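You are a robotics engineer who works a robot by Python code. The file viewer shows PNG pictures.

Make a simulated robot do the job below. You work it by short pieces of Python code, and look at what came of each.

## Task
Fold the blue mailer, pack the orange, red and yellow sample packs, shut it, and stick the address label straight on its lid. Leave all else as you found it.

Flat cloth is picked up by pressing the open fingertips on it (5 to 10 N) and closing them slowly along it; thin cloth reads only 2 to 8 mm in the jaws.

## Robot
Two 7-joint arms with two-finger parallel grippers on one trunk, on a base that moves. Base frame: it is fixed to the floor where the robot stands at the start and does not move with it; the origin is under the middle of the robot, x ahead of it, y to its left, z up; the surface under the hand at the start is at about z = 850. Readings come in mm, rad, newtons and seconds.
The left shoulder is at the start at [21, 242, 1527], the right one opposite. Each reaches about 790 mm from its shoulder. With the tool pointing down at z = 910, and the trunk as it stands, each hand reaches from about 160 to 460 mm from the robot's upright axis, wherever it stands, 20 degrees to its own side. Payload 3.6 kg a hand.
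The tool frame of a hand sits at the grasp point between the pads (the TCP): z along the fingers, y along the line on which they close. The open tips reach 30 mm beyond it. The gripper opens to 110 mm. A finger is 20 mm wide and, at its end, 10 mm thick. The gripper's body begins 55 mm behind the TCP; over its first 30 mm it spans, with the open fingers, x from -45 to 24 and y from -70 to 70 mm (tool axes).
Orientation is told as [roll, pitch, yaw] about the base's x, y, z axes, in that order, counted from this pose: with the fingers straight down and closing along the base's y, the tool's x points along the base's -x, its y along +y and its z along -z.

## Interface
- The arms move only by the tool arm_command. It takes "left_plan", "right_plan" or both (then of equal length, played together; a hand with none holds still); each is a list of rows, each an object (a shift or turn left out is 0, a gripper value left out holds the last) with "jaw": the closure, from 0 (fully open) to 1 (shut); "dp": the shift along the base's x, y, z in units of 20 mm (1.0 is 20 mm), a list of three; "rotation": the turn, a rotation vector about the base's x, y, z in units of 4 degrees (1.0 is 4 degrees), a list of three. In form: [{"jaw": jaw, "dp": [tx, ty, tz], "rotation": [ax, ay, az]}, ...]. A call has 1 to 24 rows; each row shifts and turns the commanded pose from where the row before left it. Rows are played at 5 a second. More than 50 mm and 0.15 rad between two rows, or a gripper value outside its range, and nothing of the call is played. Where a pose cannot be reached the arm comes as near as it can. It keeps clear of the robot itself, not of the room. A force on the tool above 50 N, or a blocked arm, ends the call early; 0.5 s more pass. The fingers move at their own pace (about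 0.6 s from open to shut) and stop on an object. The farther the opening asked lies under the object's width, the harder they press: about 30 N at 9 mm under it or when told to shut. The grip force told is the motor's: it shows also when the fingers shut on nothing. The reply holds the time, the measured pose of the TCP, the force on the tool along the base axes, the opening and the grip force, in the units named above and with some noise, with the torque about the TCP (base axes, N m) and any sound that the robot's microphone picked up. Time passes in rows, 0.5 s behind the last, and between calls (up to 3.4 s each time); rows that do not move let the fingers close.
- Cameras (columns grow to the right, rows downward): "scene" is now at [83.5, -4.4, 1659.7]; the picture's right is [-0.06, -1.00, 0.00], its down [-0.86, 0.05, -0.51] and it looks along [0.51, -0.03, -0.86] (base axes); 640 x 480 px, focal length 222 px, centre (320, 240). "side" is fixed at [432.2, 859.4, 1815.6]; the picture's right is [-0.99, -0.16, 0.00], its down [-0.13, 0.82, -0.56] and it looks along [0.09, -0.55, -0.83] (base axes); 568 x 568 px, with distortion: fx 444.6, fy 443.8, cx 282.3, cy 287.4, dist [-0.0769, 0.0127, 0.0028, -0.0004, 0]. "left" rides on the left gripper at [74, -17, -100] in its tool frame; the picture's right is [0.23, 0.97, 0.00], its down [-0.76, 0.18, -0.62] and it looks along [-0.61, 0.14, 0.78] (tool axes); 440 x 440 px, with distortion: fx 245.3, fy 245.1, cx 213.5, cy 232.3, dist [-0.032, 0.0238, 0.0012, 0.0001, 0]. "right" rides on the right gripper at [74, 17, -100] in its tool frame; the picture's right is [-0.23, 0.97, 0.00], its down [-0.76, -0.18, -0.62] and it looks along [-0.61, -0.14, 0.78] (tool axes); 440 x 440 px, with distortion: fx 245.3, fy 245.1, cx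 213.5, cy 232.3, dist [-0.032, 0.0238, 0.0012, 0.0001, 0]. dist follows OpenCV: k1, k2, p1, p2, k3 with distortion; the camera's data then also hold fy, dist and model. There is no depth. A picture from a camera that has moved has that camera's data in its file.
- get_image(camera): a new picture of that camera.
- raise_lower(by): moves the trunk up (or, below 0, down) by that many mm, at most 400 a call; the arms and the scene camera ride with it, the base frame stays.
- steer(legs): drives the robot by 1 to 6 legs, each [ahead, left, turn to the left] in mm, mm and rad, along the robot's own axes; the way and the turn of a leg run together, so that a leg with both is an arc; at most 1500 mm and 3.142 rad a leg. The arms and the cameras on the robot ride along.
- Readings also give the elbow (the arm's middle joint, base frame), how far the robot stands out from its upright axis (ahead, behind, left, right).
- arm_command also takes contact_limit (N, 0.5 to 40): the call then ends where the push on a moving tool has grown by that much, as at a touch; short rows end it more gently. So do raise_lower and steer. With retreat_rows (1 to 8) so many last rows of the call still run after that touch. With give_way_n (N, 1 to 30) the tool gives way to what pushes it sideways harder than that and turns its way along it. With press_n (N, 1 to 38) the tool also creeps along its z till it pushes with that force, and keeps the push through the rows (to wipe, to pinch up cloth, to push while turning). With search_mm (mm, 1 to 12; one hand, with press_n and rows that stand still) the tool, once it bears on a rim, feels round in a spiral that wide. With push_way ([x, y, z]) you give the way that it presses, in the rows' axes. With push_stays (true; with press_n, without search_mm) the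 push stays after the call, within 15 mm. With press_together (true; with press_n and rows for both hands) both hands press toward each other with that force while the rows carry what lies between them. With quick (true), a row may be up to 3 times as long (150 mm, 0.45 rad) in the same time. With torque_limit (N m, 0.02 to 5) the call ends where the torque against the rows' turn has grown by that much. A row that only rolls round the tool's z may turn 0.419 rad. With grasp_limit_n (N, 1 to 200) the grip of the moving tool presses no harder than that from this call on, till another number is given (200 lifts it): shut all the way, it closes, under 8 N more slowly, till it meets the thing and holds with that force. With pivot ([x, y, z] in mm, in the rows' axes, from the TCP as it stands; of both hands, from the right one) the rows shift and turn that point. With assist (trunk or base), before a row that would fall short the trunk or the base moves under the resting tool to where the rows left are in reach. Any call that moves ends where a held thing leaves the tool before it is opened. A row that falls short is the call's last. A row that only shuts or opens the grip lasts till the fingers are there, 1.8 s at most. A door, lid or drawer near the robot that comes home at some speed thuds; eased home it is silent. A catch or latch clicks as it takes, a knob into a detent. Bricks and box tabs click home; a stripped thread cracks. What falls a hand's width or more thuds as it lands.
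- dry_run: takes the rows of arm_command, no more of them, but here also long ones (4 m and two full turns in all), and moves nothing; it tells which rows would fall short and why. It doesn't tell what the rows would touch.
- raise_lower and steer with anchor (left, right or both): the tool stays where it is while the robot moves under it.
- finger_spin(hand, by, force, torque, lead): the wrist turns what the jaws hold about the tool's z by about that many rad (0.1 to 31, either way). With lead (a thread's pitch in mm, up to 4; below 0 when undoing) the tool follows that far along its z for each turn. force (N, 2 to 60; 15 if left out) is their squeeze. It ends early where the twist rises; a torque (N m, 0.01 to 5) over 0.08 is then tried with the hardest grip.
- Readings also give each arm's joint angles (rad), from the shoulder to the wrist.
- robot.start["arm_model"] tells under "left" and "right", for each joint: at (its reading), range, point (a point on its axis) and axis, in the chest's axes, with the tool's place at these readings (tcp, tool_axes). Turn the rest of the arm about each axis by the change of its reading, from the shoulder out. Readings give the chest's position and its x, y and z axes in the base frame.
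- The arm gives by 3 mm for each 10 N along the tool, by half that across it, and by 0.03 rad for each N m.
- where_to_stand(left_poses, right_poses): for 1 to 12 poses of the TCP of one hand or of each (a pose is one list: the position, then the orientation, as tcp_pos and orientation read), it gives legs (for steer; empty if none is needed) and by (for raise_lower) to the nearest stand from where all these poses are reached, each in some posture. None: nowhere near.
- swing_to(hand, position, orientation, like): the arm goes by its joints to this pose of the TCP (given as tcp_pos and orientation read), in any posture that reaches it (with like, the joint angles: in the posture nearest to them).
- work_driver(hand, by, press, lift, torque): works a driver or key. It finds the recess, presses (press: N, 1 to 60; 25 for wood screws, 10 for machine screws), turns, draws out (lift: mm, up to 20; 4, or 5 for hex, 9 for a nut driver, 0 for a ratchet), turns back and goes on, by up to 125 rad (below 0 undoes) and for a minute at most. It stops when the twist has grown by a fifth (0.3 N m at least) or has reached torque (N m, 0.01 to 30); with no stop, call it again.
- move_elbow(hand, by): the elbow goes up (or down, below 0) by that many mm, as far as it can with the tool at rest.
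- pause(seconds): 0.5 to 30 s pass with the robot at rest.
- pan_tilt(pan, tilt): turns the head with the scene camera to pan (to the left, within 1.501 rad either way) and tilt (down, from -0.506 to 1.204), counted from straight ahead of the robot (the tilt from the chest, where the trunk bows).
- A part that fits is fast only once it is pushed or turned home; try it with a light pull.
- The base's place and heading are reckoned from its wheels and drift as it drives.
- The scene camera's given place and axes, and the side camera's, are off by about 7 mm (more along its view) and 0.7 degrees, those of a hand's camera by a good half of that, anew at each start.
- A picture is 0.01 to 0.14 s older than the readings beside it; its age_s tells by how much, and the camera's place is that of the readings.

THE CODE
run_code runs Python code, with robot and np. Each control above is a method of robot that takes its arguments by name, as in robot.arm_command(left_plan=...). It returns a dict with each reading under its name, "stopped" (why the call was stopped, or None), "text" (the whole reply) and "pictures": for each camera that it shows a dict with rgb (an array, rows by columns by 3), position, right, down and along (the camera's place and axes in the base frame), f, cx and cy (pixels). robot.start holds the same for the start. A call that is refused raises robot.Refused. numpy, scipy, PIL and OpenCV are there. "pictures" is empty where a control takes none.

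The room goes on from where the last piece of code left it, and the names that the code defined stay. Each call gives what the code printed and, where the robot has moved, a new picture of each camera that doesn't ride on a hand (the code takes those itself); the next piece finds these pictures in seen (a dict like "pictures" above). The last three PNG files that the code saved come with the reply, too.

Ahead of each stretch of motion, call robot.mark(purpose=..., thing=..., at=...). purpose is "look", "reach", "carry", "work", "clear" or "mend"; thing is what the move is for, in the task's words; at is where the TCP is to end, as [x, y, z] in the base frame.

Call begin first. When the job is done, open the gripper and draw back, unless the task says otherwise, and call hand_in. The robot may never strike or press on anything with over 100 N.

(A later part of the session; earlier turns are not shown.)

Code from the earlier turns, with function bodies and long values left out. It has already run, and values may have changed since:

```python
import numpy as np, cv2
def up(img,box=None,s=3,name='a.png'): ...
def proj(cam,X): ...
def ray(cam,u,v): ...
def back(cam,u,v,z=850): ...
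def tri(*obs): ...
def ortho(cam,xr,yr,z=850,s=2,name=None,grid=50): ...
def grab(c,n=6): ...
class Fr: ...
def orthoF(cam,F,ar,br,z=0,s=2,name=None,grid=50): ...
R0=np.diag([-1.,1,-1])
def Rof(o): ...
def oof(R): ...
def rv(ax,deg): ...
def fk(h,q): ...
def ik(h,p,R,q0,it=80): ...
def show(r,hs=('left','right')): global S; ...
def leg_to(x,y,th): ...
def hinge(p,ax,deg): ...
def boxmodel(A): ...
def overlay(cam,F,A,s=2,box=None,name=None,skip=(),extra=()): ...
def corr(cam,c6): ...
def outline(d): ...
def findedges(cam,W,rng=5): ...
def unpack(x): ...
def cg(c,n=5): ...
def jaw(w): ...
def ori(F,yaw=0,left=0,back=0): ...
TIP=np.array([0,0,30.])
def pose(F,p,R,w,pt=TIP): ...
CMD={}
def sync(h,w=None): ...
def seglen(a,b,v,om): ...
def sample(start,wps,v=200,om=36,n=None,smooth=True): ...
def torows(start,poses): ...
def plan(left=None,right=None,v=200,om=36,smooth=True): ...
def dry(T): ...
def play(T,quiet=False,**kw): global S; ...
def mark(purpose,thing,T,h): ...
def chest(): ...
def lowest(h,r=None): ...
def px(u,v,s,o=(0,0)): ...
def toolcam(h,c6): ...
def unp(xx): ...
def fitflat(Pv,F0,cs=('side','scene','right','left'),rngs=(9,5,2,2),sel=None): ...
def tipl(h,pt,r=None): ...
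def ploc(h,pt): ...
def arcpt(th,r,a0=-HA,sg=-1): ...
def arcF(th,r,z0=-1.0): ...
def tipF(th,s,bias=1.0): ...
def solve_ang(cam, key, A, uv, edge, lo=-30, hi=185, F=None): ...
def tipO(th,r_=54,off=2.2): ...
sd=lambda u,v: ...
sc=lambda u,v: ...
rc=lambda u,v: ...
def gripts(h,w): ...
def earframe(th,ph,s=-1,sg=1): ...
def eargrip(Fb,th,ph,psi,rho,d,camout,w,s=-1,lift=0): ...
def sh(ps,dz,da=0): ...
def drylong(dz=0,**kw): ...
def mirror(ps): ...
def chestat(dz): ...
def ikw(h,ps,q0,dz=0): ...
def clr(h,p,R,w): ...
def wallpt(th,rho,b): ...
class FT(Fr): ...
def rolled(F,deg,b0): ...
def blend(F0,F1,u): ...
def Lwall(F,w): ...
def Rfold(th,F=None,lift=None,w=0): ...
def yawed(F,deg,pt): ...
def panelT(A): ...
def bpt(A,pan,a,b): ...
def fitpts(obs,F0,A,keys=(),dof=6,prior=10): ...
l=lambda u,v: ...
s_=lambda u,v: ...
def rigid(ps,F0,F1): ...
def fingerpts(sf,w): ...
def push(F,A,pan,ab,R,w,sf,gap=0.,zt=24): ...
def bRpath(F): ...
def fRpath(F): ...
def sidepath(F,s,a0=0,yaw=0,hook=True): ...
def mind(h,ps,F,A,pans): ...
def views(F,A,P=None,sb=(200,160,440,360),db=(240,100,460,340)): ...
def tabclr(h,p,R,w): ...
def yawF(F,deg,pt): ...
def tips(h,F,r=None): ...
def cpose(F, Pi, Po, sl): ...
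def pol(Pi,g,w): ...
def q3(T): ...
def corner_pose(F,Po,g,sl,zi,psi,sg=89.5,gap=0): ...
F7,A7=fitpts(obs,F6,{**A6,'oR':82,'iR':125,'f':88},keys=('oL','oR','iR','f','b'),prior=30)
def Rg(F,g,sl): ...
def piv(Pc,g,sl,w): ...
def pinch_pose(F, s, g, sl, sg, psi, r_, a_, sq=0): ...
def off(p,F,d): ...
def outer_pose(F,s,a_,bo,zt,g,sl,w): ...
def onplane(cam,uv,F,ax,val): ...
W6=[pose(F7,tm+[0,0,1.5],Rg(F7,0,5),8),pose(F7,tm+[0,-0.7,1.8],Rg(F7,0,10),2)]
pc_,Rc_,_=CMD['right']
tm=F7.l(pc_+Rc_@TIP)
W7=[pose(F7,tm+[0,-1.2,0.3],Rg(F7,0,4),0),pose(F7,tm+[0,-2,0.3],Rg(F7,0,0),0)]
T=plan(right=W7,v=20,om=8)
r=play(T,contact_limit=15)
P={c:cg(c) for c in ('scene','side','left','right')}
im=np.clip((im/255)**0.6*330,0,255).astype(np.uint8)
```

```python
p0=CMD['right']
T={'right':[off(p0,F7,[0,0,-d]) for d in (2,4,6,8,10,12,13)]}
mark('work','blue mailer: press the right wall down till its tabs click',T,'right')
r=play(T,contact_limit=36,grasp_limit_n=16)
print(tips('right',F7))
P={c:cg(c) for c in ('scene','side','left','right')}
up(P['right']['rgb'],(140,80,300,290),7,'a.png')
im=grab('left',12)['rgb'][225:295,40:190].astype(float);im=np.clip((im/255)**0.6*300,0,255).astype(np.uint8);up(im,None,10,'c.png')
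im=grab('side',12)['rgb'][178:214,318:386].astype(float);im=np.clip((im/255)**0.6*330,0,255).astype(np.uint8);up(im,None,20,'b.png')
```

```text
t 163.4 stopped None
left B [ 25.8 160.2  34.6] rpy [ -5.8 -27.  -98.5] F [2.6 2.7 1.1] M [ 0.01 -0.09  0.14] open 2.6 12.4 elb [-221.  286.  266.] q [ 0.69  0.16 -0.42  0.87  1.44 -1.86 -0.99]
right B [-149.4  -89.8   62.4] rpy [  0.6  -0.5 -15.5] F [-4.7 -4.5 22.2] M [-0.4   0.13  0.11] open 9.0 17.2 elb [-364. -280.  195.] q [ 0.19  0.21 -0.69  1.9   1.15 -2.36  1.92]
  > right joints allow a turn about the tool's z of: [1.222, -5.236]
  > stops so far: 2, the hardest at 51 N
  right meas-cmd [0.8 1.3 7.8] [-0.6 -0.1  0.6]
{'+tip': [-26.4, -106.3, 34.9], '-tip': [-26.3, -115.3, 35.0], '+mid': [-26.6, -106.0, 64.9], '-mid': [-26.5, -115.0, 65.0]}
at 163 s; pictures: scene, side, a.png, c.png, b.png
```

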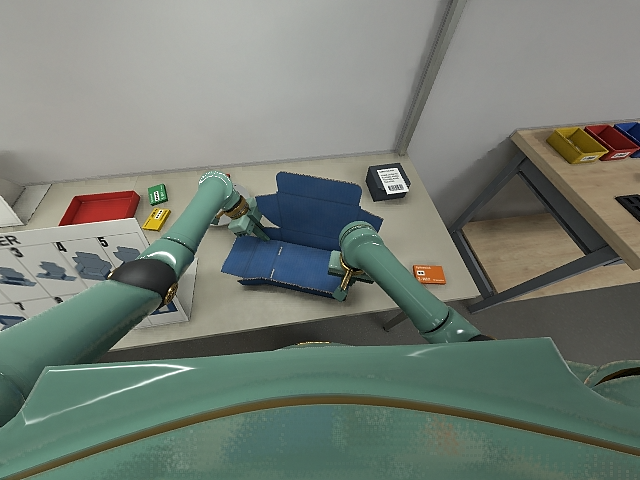

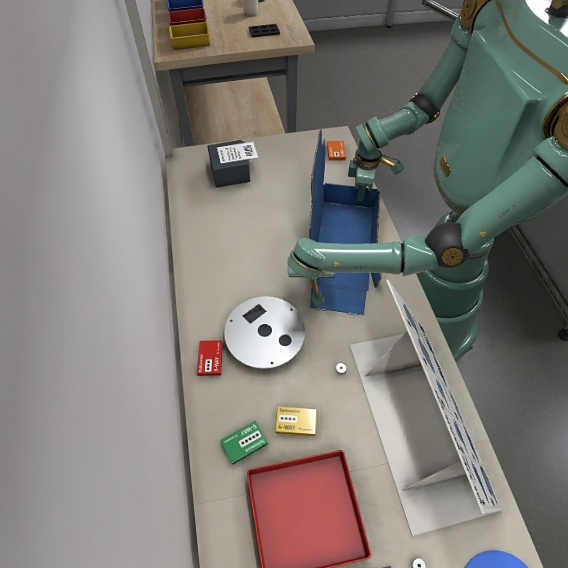

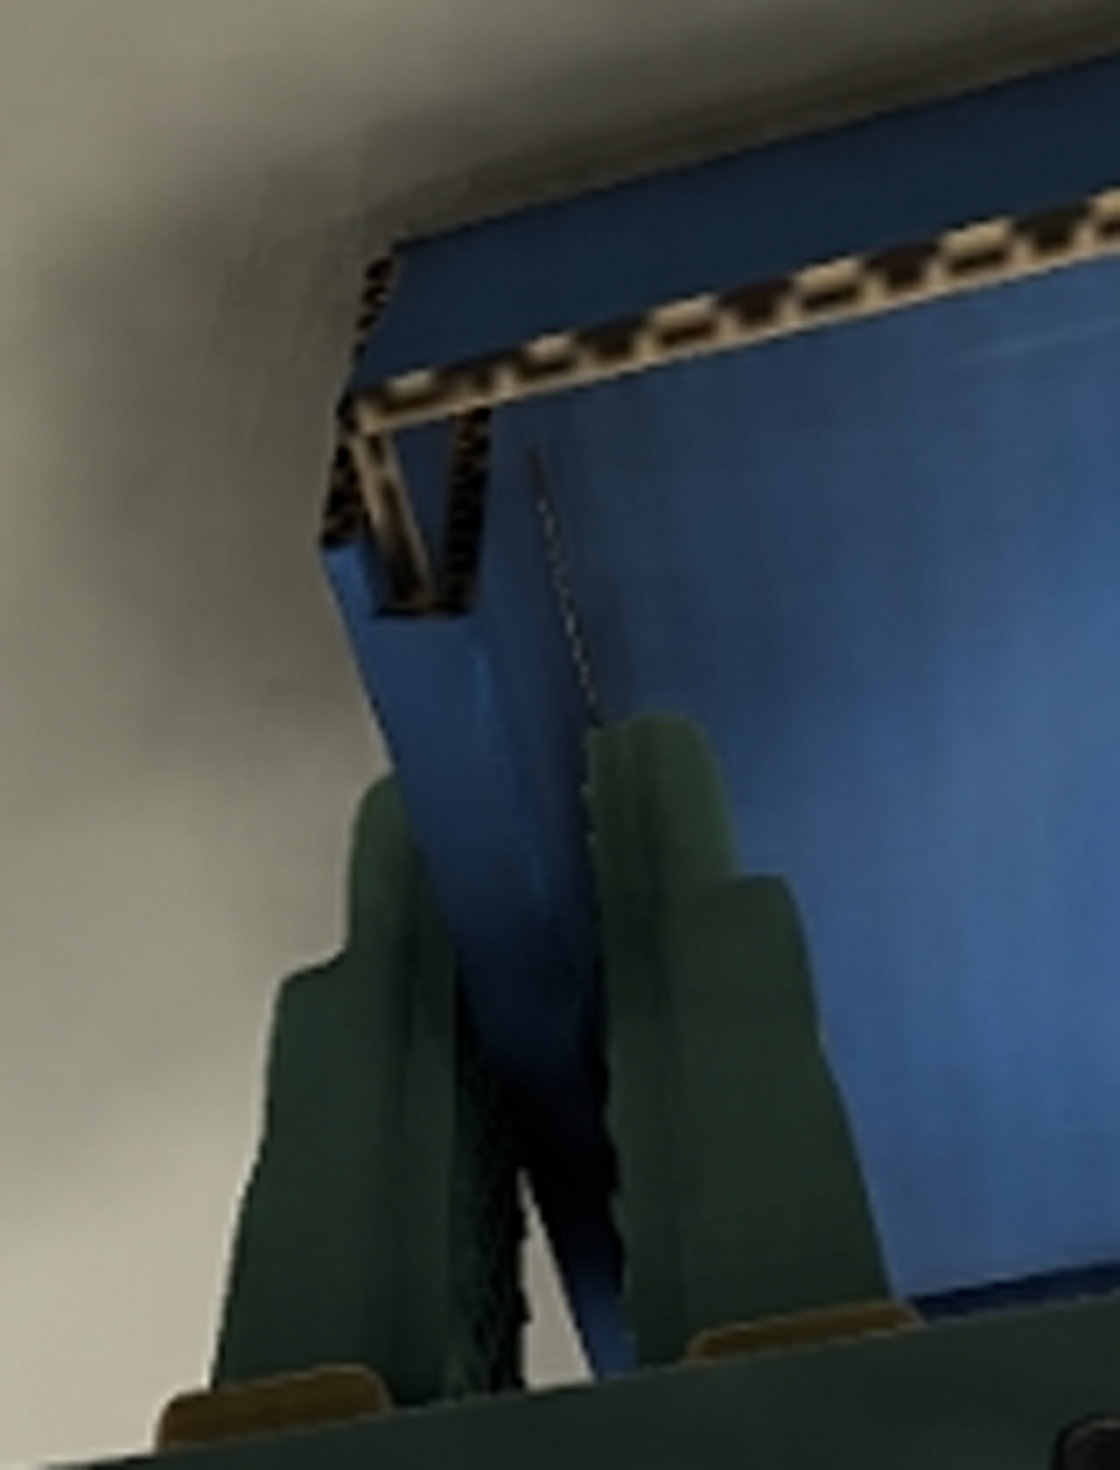

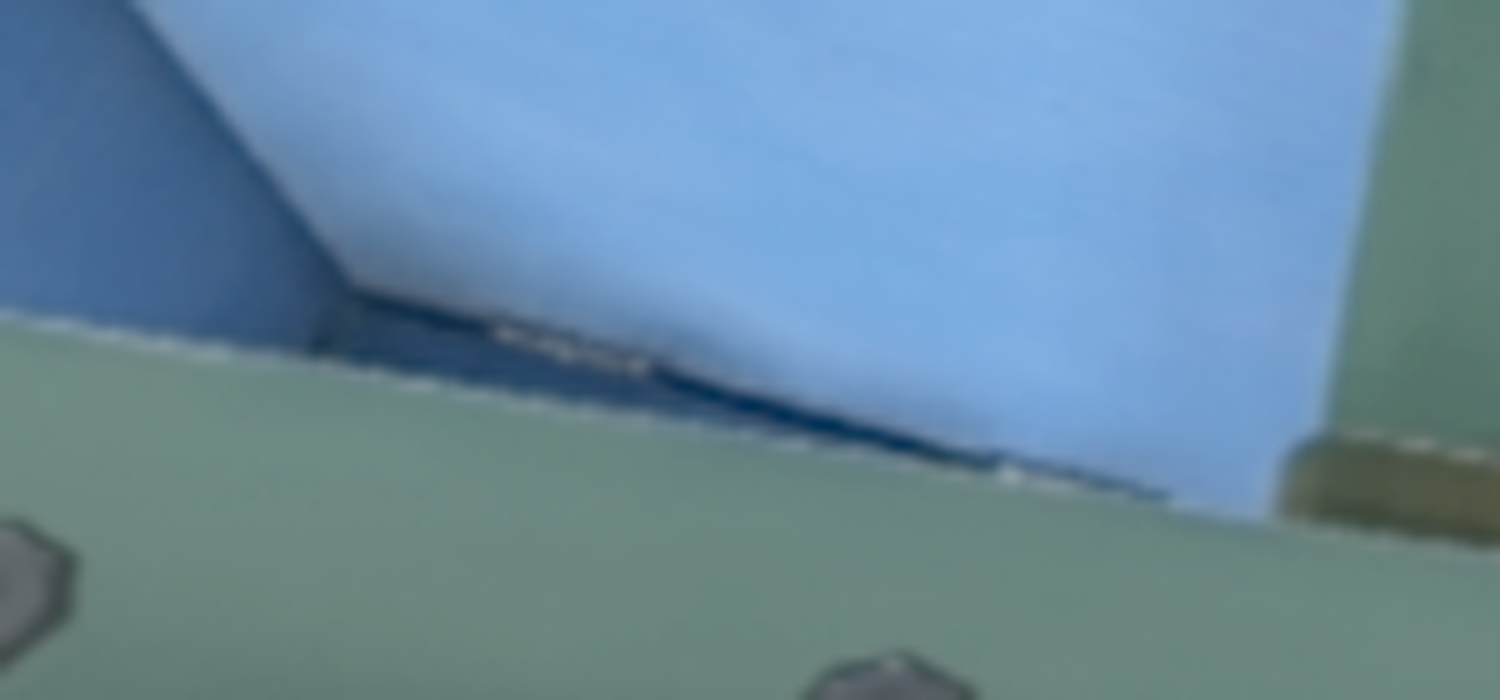

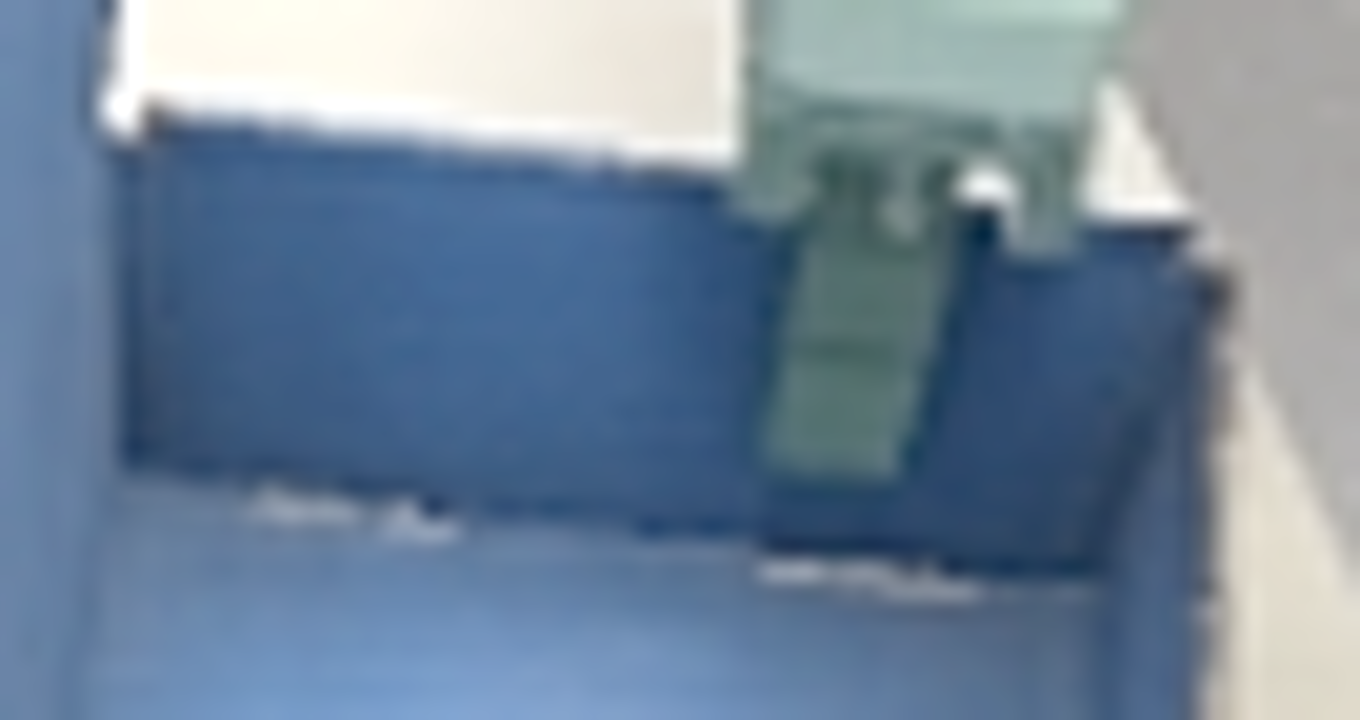

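```python
def Rp(F,s,sl,pitch): return F.R@rv([1,0,0],-s*sl)@rv([0,1,0],-pitch)@R0
W8=[pose(F7,[-24,-111.6,24],Rp(F7,-1,-1.5,3),0),pose(F7,[-12,-112.4,19],Rp(F7,-1,-3,14),0),pose(F7,[6,-113.4,19],Rp(F7,-1,-3.5,28),0)]
W9=[pose(F7,[6,-113.6,6],Rp(F7,-1,-3.5,28),0)]
for p in W8+W9:
    print(np.round(F7.l(p[0]),1),'edge',np.round(F7.l(p[0]+p[1]@[24,0,-55]),1),'cam',np.round(F7.l(p[0]+p[1]@[98,17,-92]),1),clr('right',p[0],p[1],10),mind('right',(p[0],p[1],10),F7,A7,['f','lid','b']))
print(drylong(right=W8+W9))
```

```text
[ -25.6 -110.8   53.9] edge [ -52.4 -109.4  107.6] cam [-128.3  -91.6  140.2] {'tab': 21, 'orange': 172, 'disp': 293, 'label': 272, 'disc': 321} {'f': 41.1, 'lid': 69.2, 'b': 84.1}
[ -19.3 -110.9   48.1] edge [ -55.9 -108.4   95.6] cam [-136.6  -90.5  112.6] {'tab': 14, 'orange': 174, 'disp': 302, 'label': 281, 'disc': 320} {'f': 31.7, 'lid': 77.4, 'b': 77.2}
[  -8.1 -111.8   45.4] edge [ -55.1 -109.5   82.7] cam [-137.8  -92.7   79.6] {'tab': 11, 'orange': 174, 'disp': 290, 'label': 273, 'disc': 321} {'f': 25.6, 'lid': 80.2, 'b': 60.3}
[  -8.1 -112.    32.4] edge [ -55.1 -109.7   69.7] cam [-137.8  -92.9   66.6] {'tab': -2, 'orange': 168, 'disp': 290, 'label': 276, 'disc': 319} {'f': 23.6, 'lid': 84.9, 'b': 59.1}
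every row is in reach
at 163 s; pictures: scene, side
```

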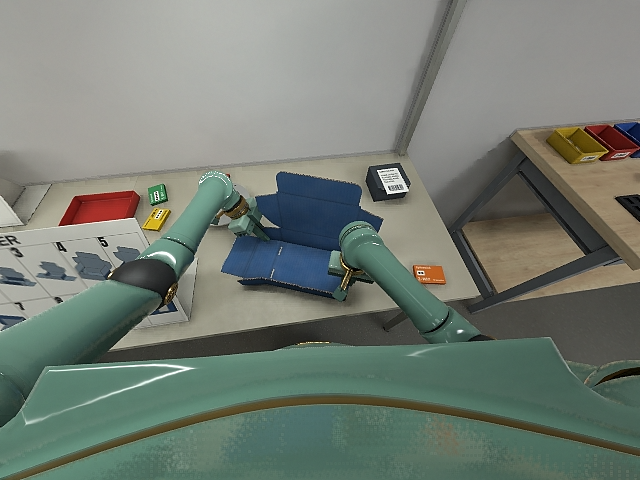

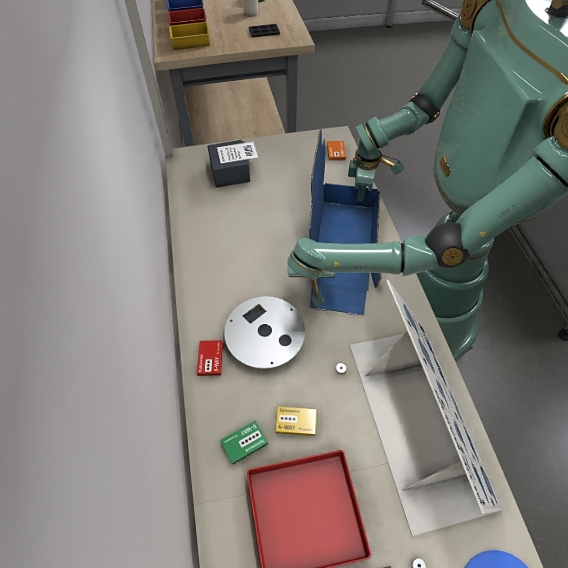

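```python
T=plan(right=W8,v=24,om=16)
mark('work','blue mailer: press the right wall down till its tabs click',T,'right')
r=play(T,contact_limit=20,grasp_limit_n=6)
print(tips('right',F7))
P={c:cg(c) for c in ('scene','side','left','right')}
def gam(c,box,s,name,g=0.6,k=310):
    im=grab(c,10)['rgb'][box[1]:box[3],box[0]:box[2]].astype(float);up(np.clip((im/255)**g*k,0,255).astype(np.uint8),None,s,name)
gam('right',(100,60,340,300),5,'a.png',0.8,280);gam('side',(305,150,410,230),12,'b.png');gam('left',(40,225,190,295),10,'c.png')
```

```text
t 165.9 stopped None
left B [ 26.6 160.6  34.1] rpy [ -5.7 -27.  -98.3] F [4.5 5.5 0.7] M [-0.06 -0.17  0.26] open 2.7 12.1 elb [-220.  289.  267.] q [ 0.69  0.16 -0.41  0.87  1.44 -1.86 -0.99]
right B [-132.9  -94.3   44.4] rpy [ -1.8 -27.7 -14.8] F [-6.3 -4.2  5.1] M [0.39 0.07 0.21] open 10.2 7.9 elb [-369. -316.  202.] q [ 0.19  0.33 -1.    1.92  0.48 -1.96  1.91]
  > right joints allow a turn about the tool's z of: [1.571, -5.934]
  > stops so far: 2, the hardest at 51 N
  right meas-cmd [-1.   1.5  1.5] [0.9 0.3 0.5]
{'+tip': [4.3, -106.6, 20.1], '-tip': [4.4, -116.8, 20.5], '+mid': [-9.6, -105.5, 46.7], '-mid': [-9.5, -115.7, 47.1]}
at 166 s; pictures: scene, side, a.png, b.png, c.png
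```

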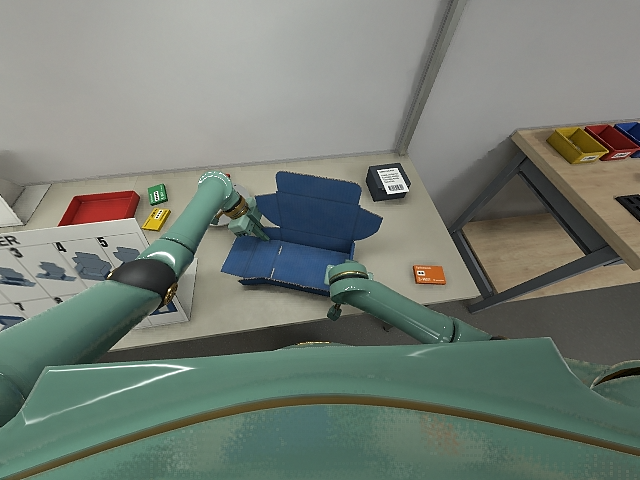

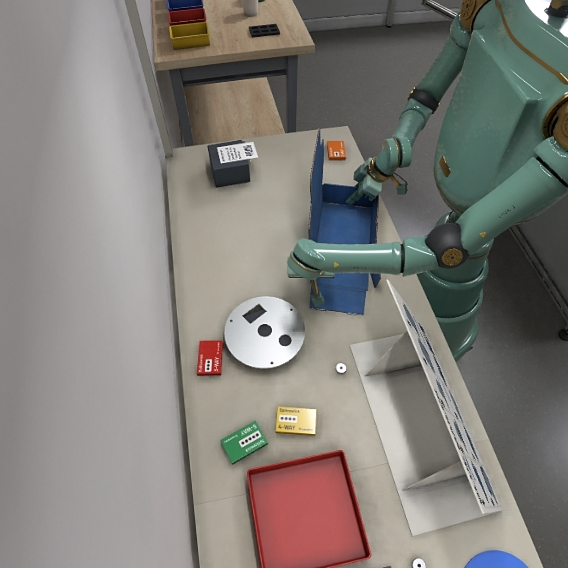

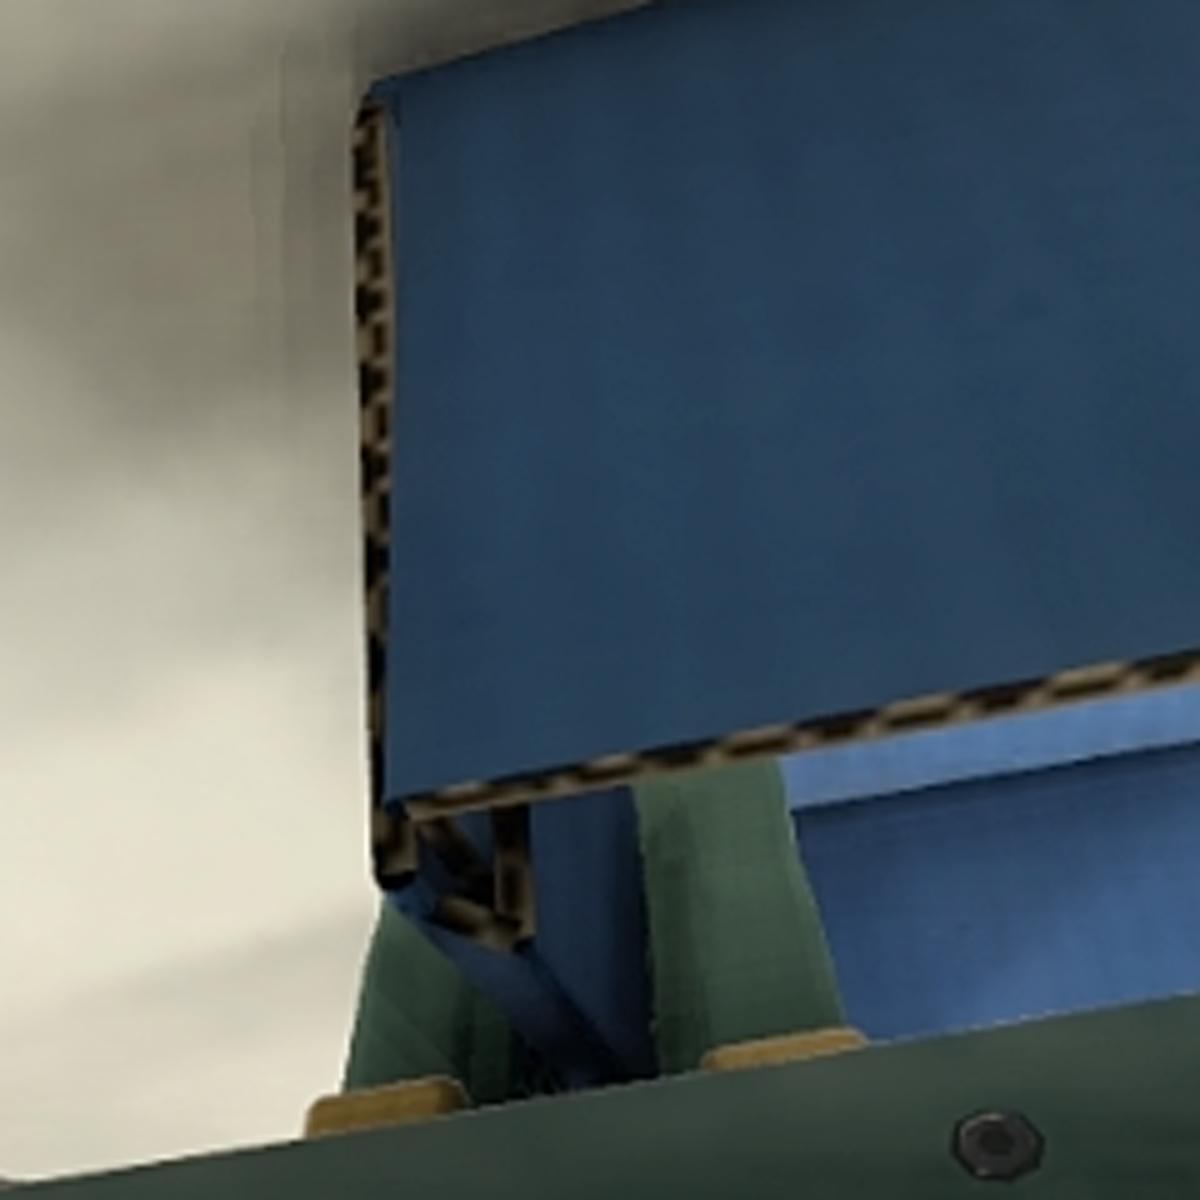

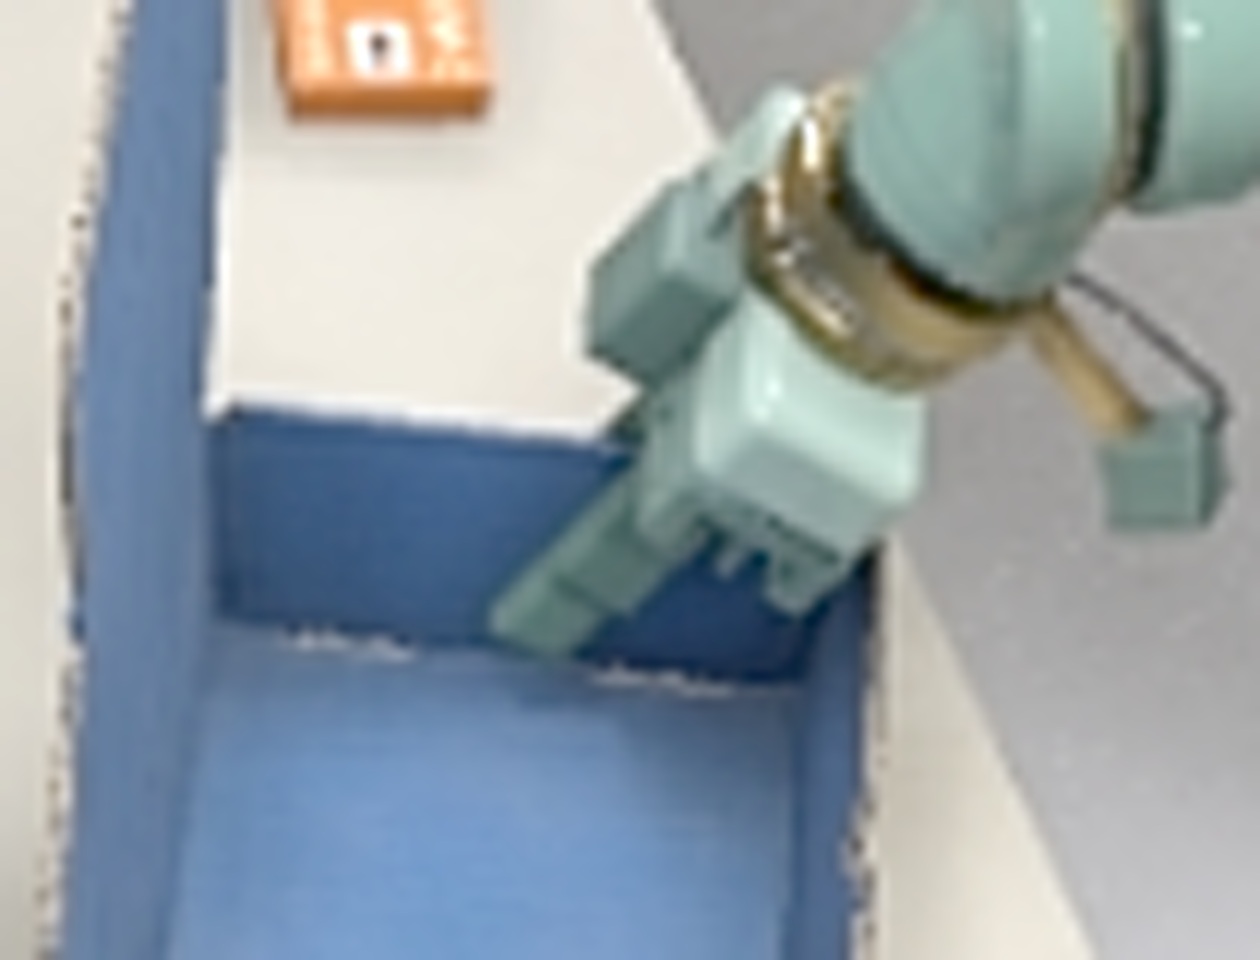

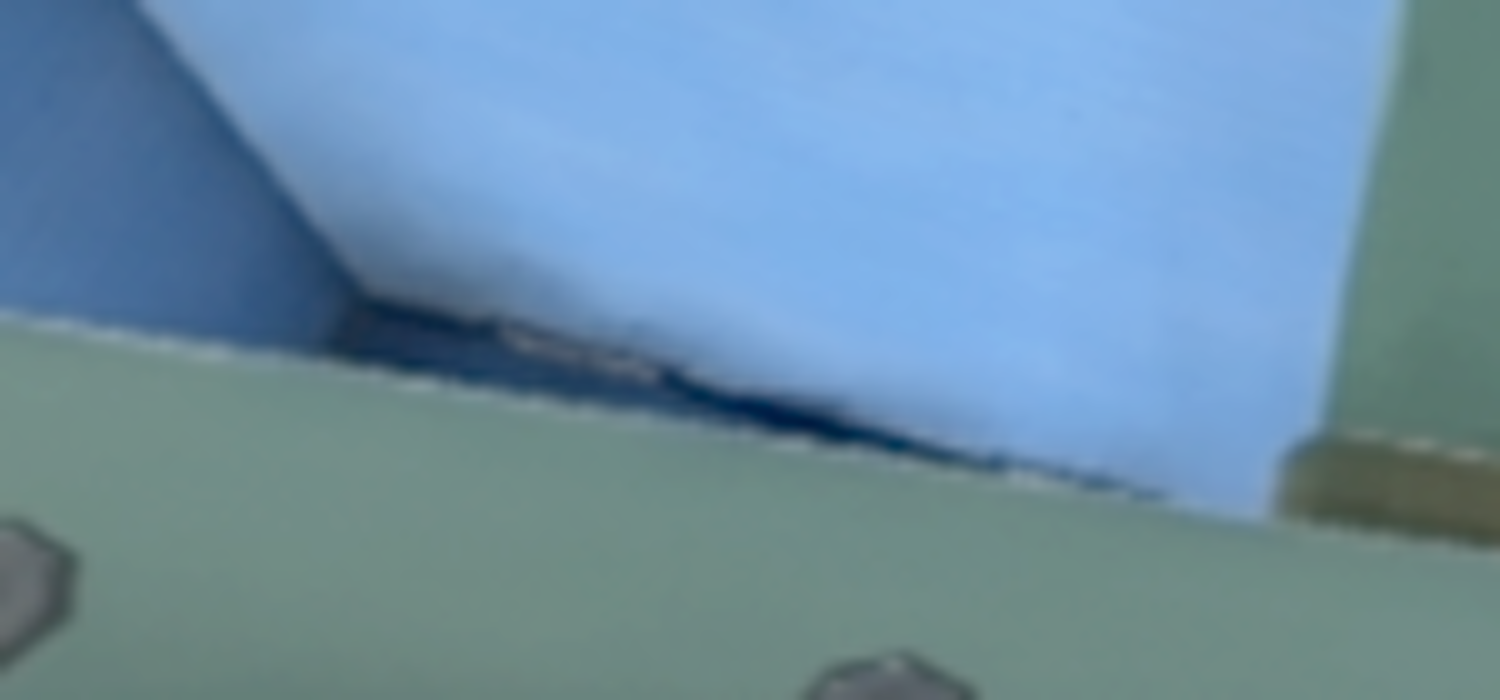

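```python
p0=CMD['right']
T={'right':[off(p0,F7,[-min(d,4)*0.25,-min(d,4)*0.25,-d]) for d in (2,4,6,8,10,12,13.5,15)]}
r=play(T,contact_limit=28)
print(tips('right',F7))
gam('right',(100,60,340,300),5,'a.png',0.8,280);gam('side',(305,150,410,230),12,'b.png');gam('left',(40,225,190,295),10,'c.png')
```

```text
t 168.0 stopped None
left B [ 26.6 160.5  34.1] rpy [ -5.7 -27.  -98.3] F [5.9 3.8 0.1] M [-0.07 -0.19  0.26] open 2.7 11.9 elb [-220.  289.  267.] q [ 0.69  0.16 -0.41  0.87  1.44 -1.86 -0.99]
right B [-132.9  -93.7   36.9] rpy [ -1.7 -27.3 -15. ] F [-1.2 -5.8 24.2] M [0.53 0.66 0.21] open 10.7 7.0 elb [-364. -314.  200.] q [ 0.2   0.34 -1.02  1.89  0.47 -1.93  1.92]
  > right joints allow a turn about the tool's z of: [1.571, -5.934]
  > stops so far: 2, the hardest at 51 N
  right meas-cmd [-0.   2.5  9. ] [1.1 0.6 0.3]
{'+tip': [3.9, -106.1, 12.5], '-tip': [4.0, -116.7, 13.0], '+mid': [-9.8, -104.9, 39.1], '-mid': [-9.7, -115.6, 39.6]}
at 168 s; pictures: scene, side, a.png, b.png, c.png
```

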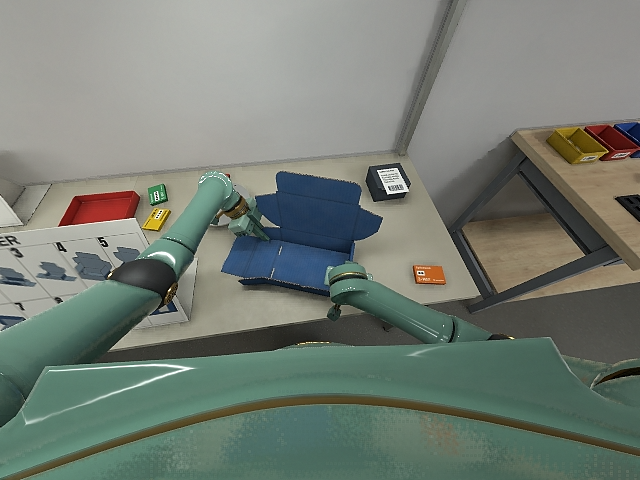

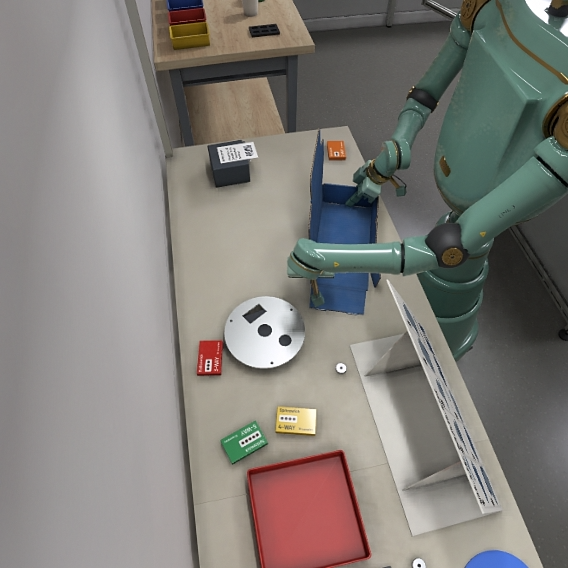

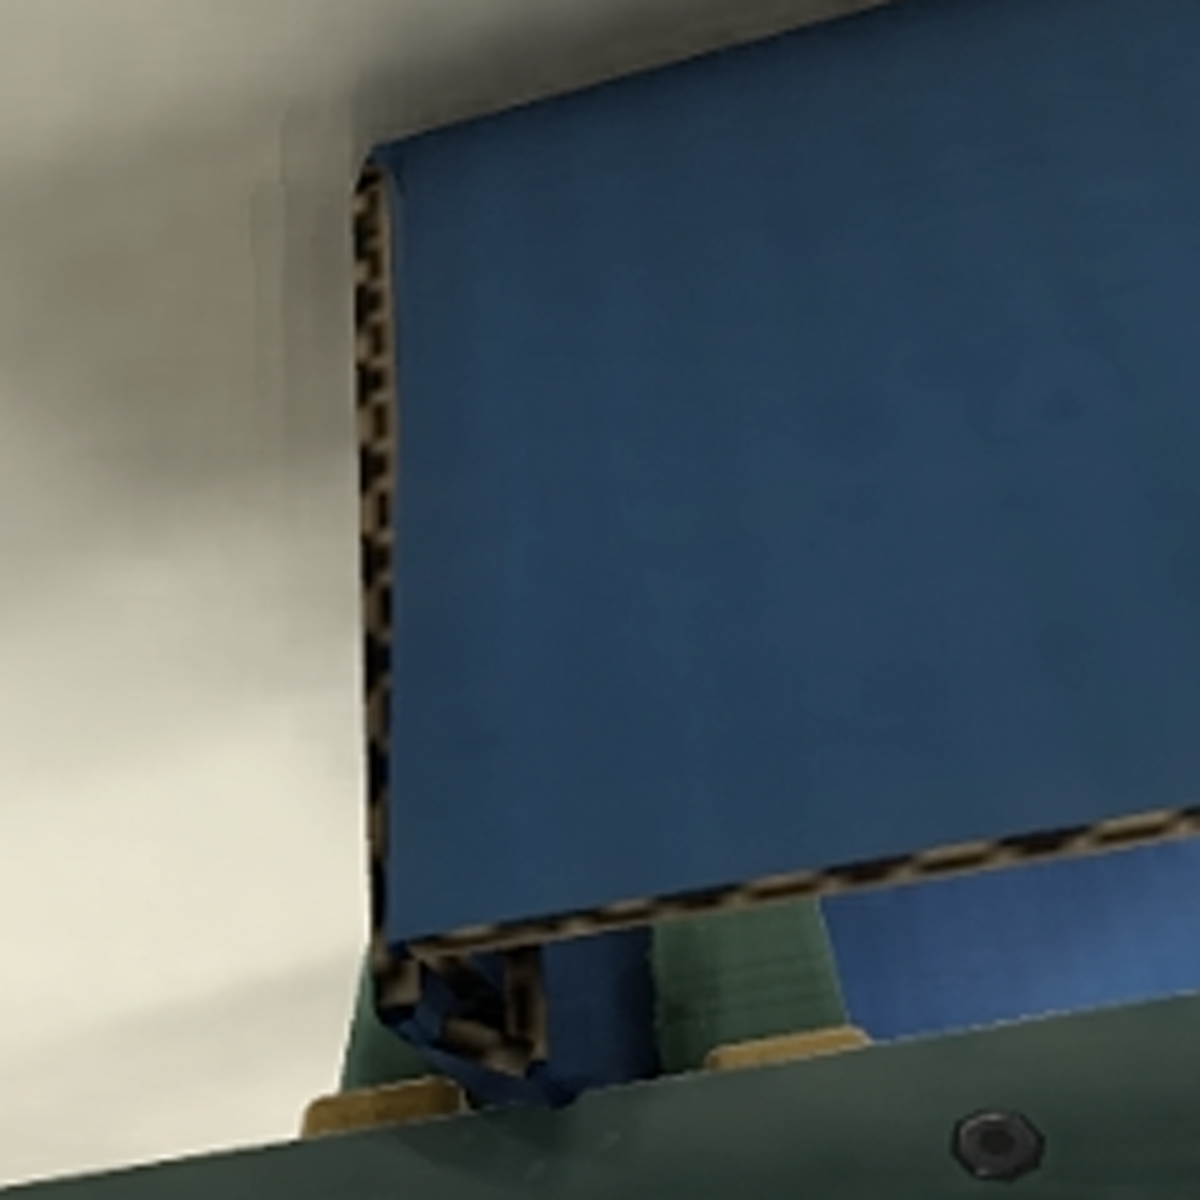

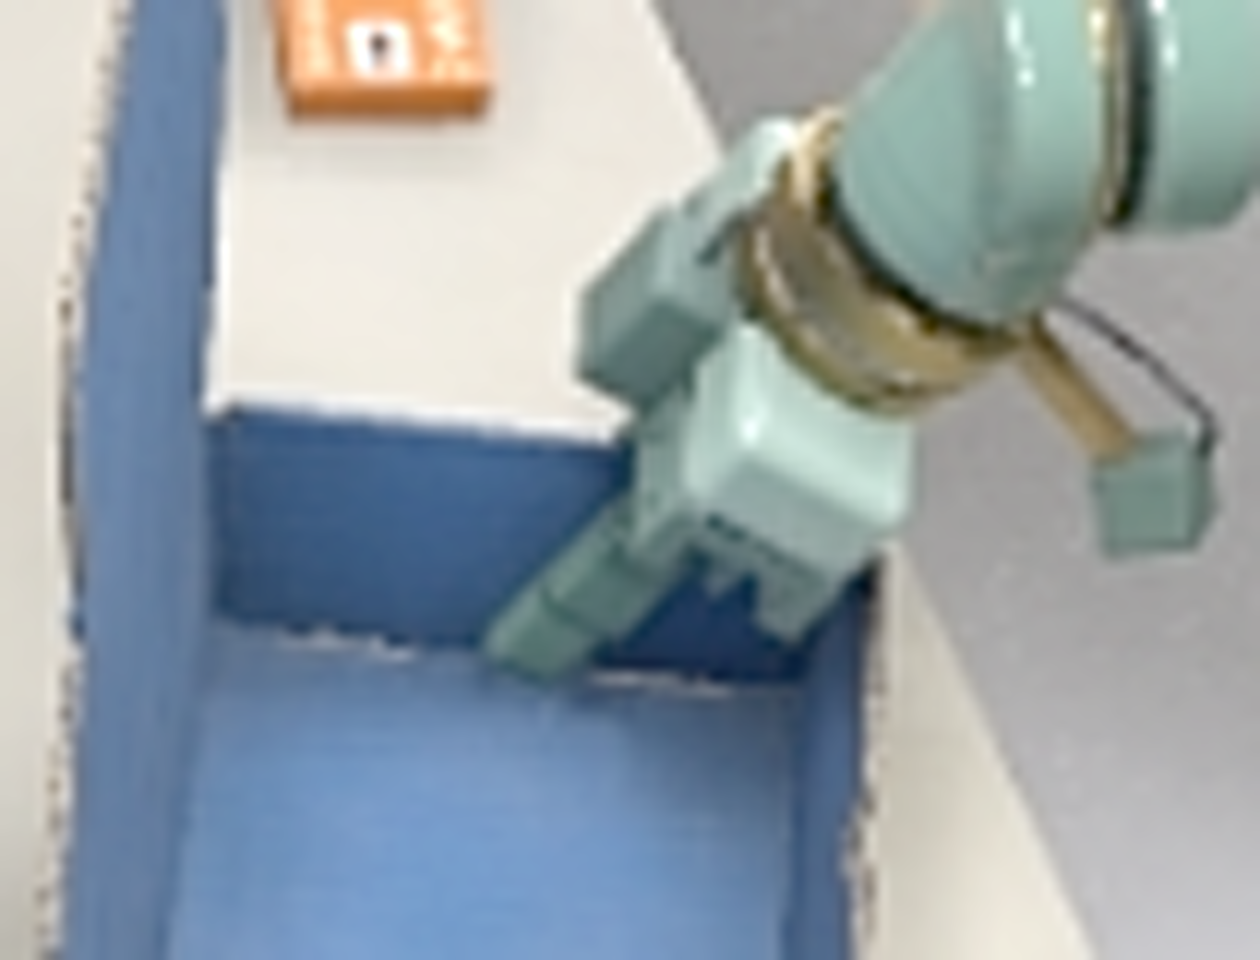

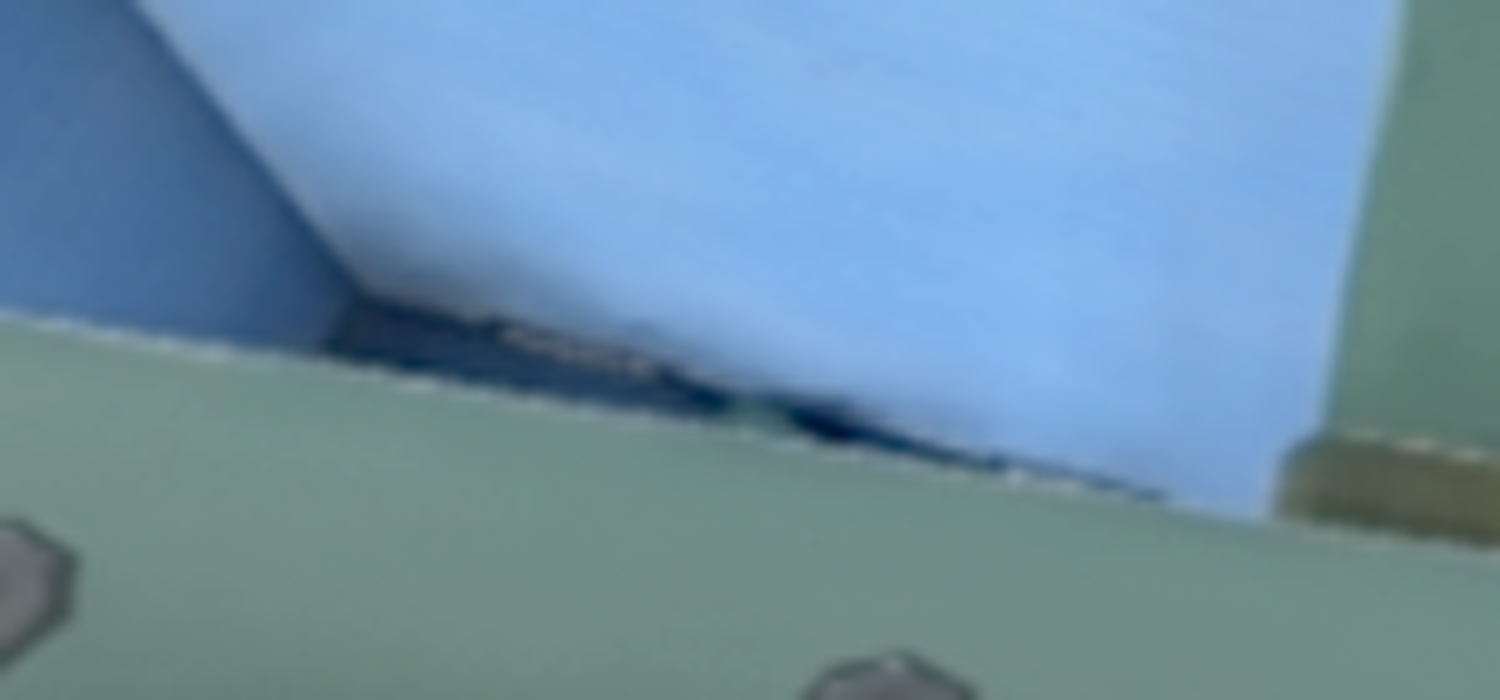

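```python
sync('left',0)
def rotabout(p,pt,ax,deg):
    R=rv(ax,deg);return (pt+R@(p[0]-pt),R@p[1],p[2])
hp=F7.w([74.5,140,1.1]);ax=-F7.R[:,1]
p0=CMD['left']
T={'left':[rotabout(p0,hp,ax,d) for d in (1,2.2,3.4,4.6,5.5)]}
if dry(T):
    mark('work','blue mailer: set the back wall upright so its ear fits under the roll',T,'left')
    r=play(T,contact_limit=12)
    print(tips('right',F7))
    gam('right',(100,60,340,300),5,'a.png',0.8,280);gam('side',(305,150,410,230),12,'b.png');gam('left',(40,225,190,295),10,'c.png')
```

```text
5 rows: every row is in reach
t 169.4 stopped None
left B [ 23.1 160.8  35.2] rpy [  -0.4  -27.5 -101.1] F [4.9 4.6 0.3] M [0.01 0.09 0.21] open 3.0 12.9 elb [-237.  297.  252.] q [ 0.62  0.19 -0.4   0.99  1.42 -1.8  -1.02]
right B [-133.1  -93.7   36.4] rpy [ -1.8 -27.2 -15. ] F [-2.  -4.9 23.2] M [0.51 0.72 0.13] open 10.8 6.5 elb [-364. -312.  200.] q [ 0.2   0.34 -1.01  1.89  0.48 -1.93  1.92]
  > left joints allow a turn about the tool's z of: [1.92, -4.363]
  > stops so far: 2, the hardest at 51 N
  left meas-cmd [-0.7 -0.5  1.4] [ 0.3  0.7 -0.3]
{'+tip': [3.6, -106.1, 11.9], '-tip': [3.7, -116.9, 12.4], '+mid': [-10.0, -104.9, 38.6], '-mid': [-9.9, -115.7, 39.1]}
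at 169 s; pictures: scene, side, a.png, b.png, c.png
```

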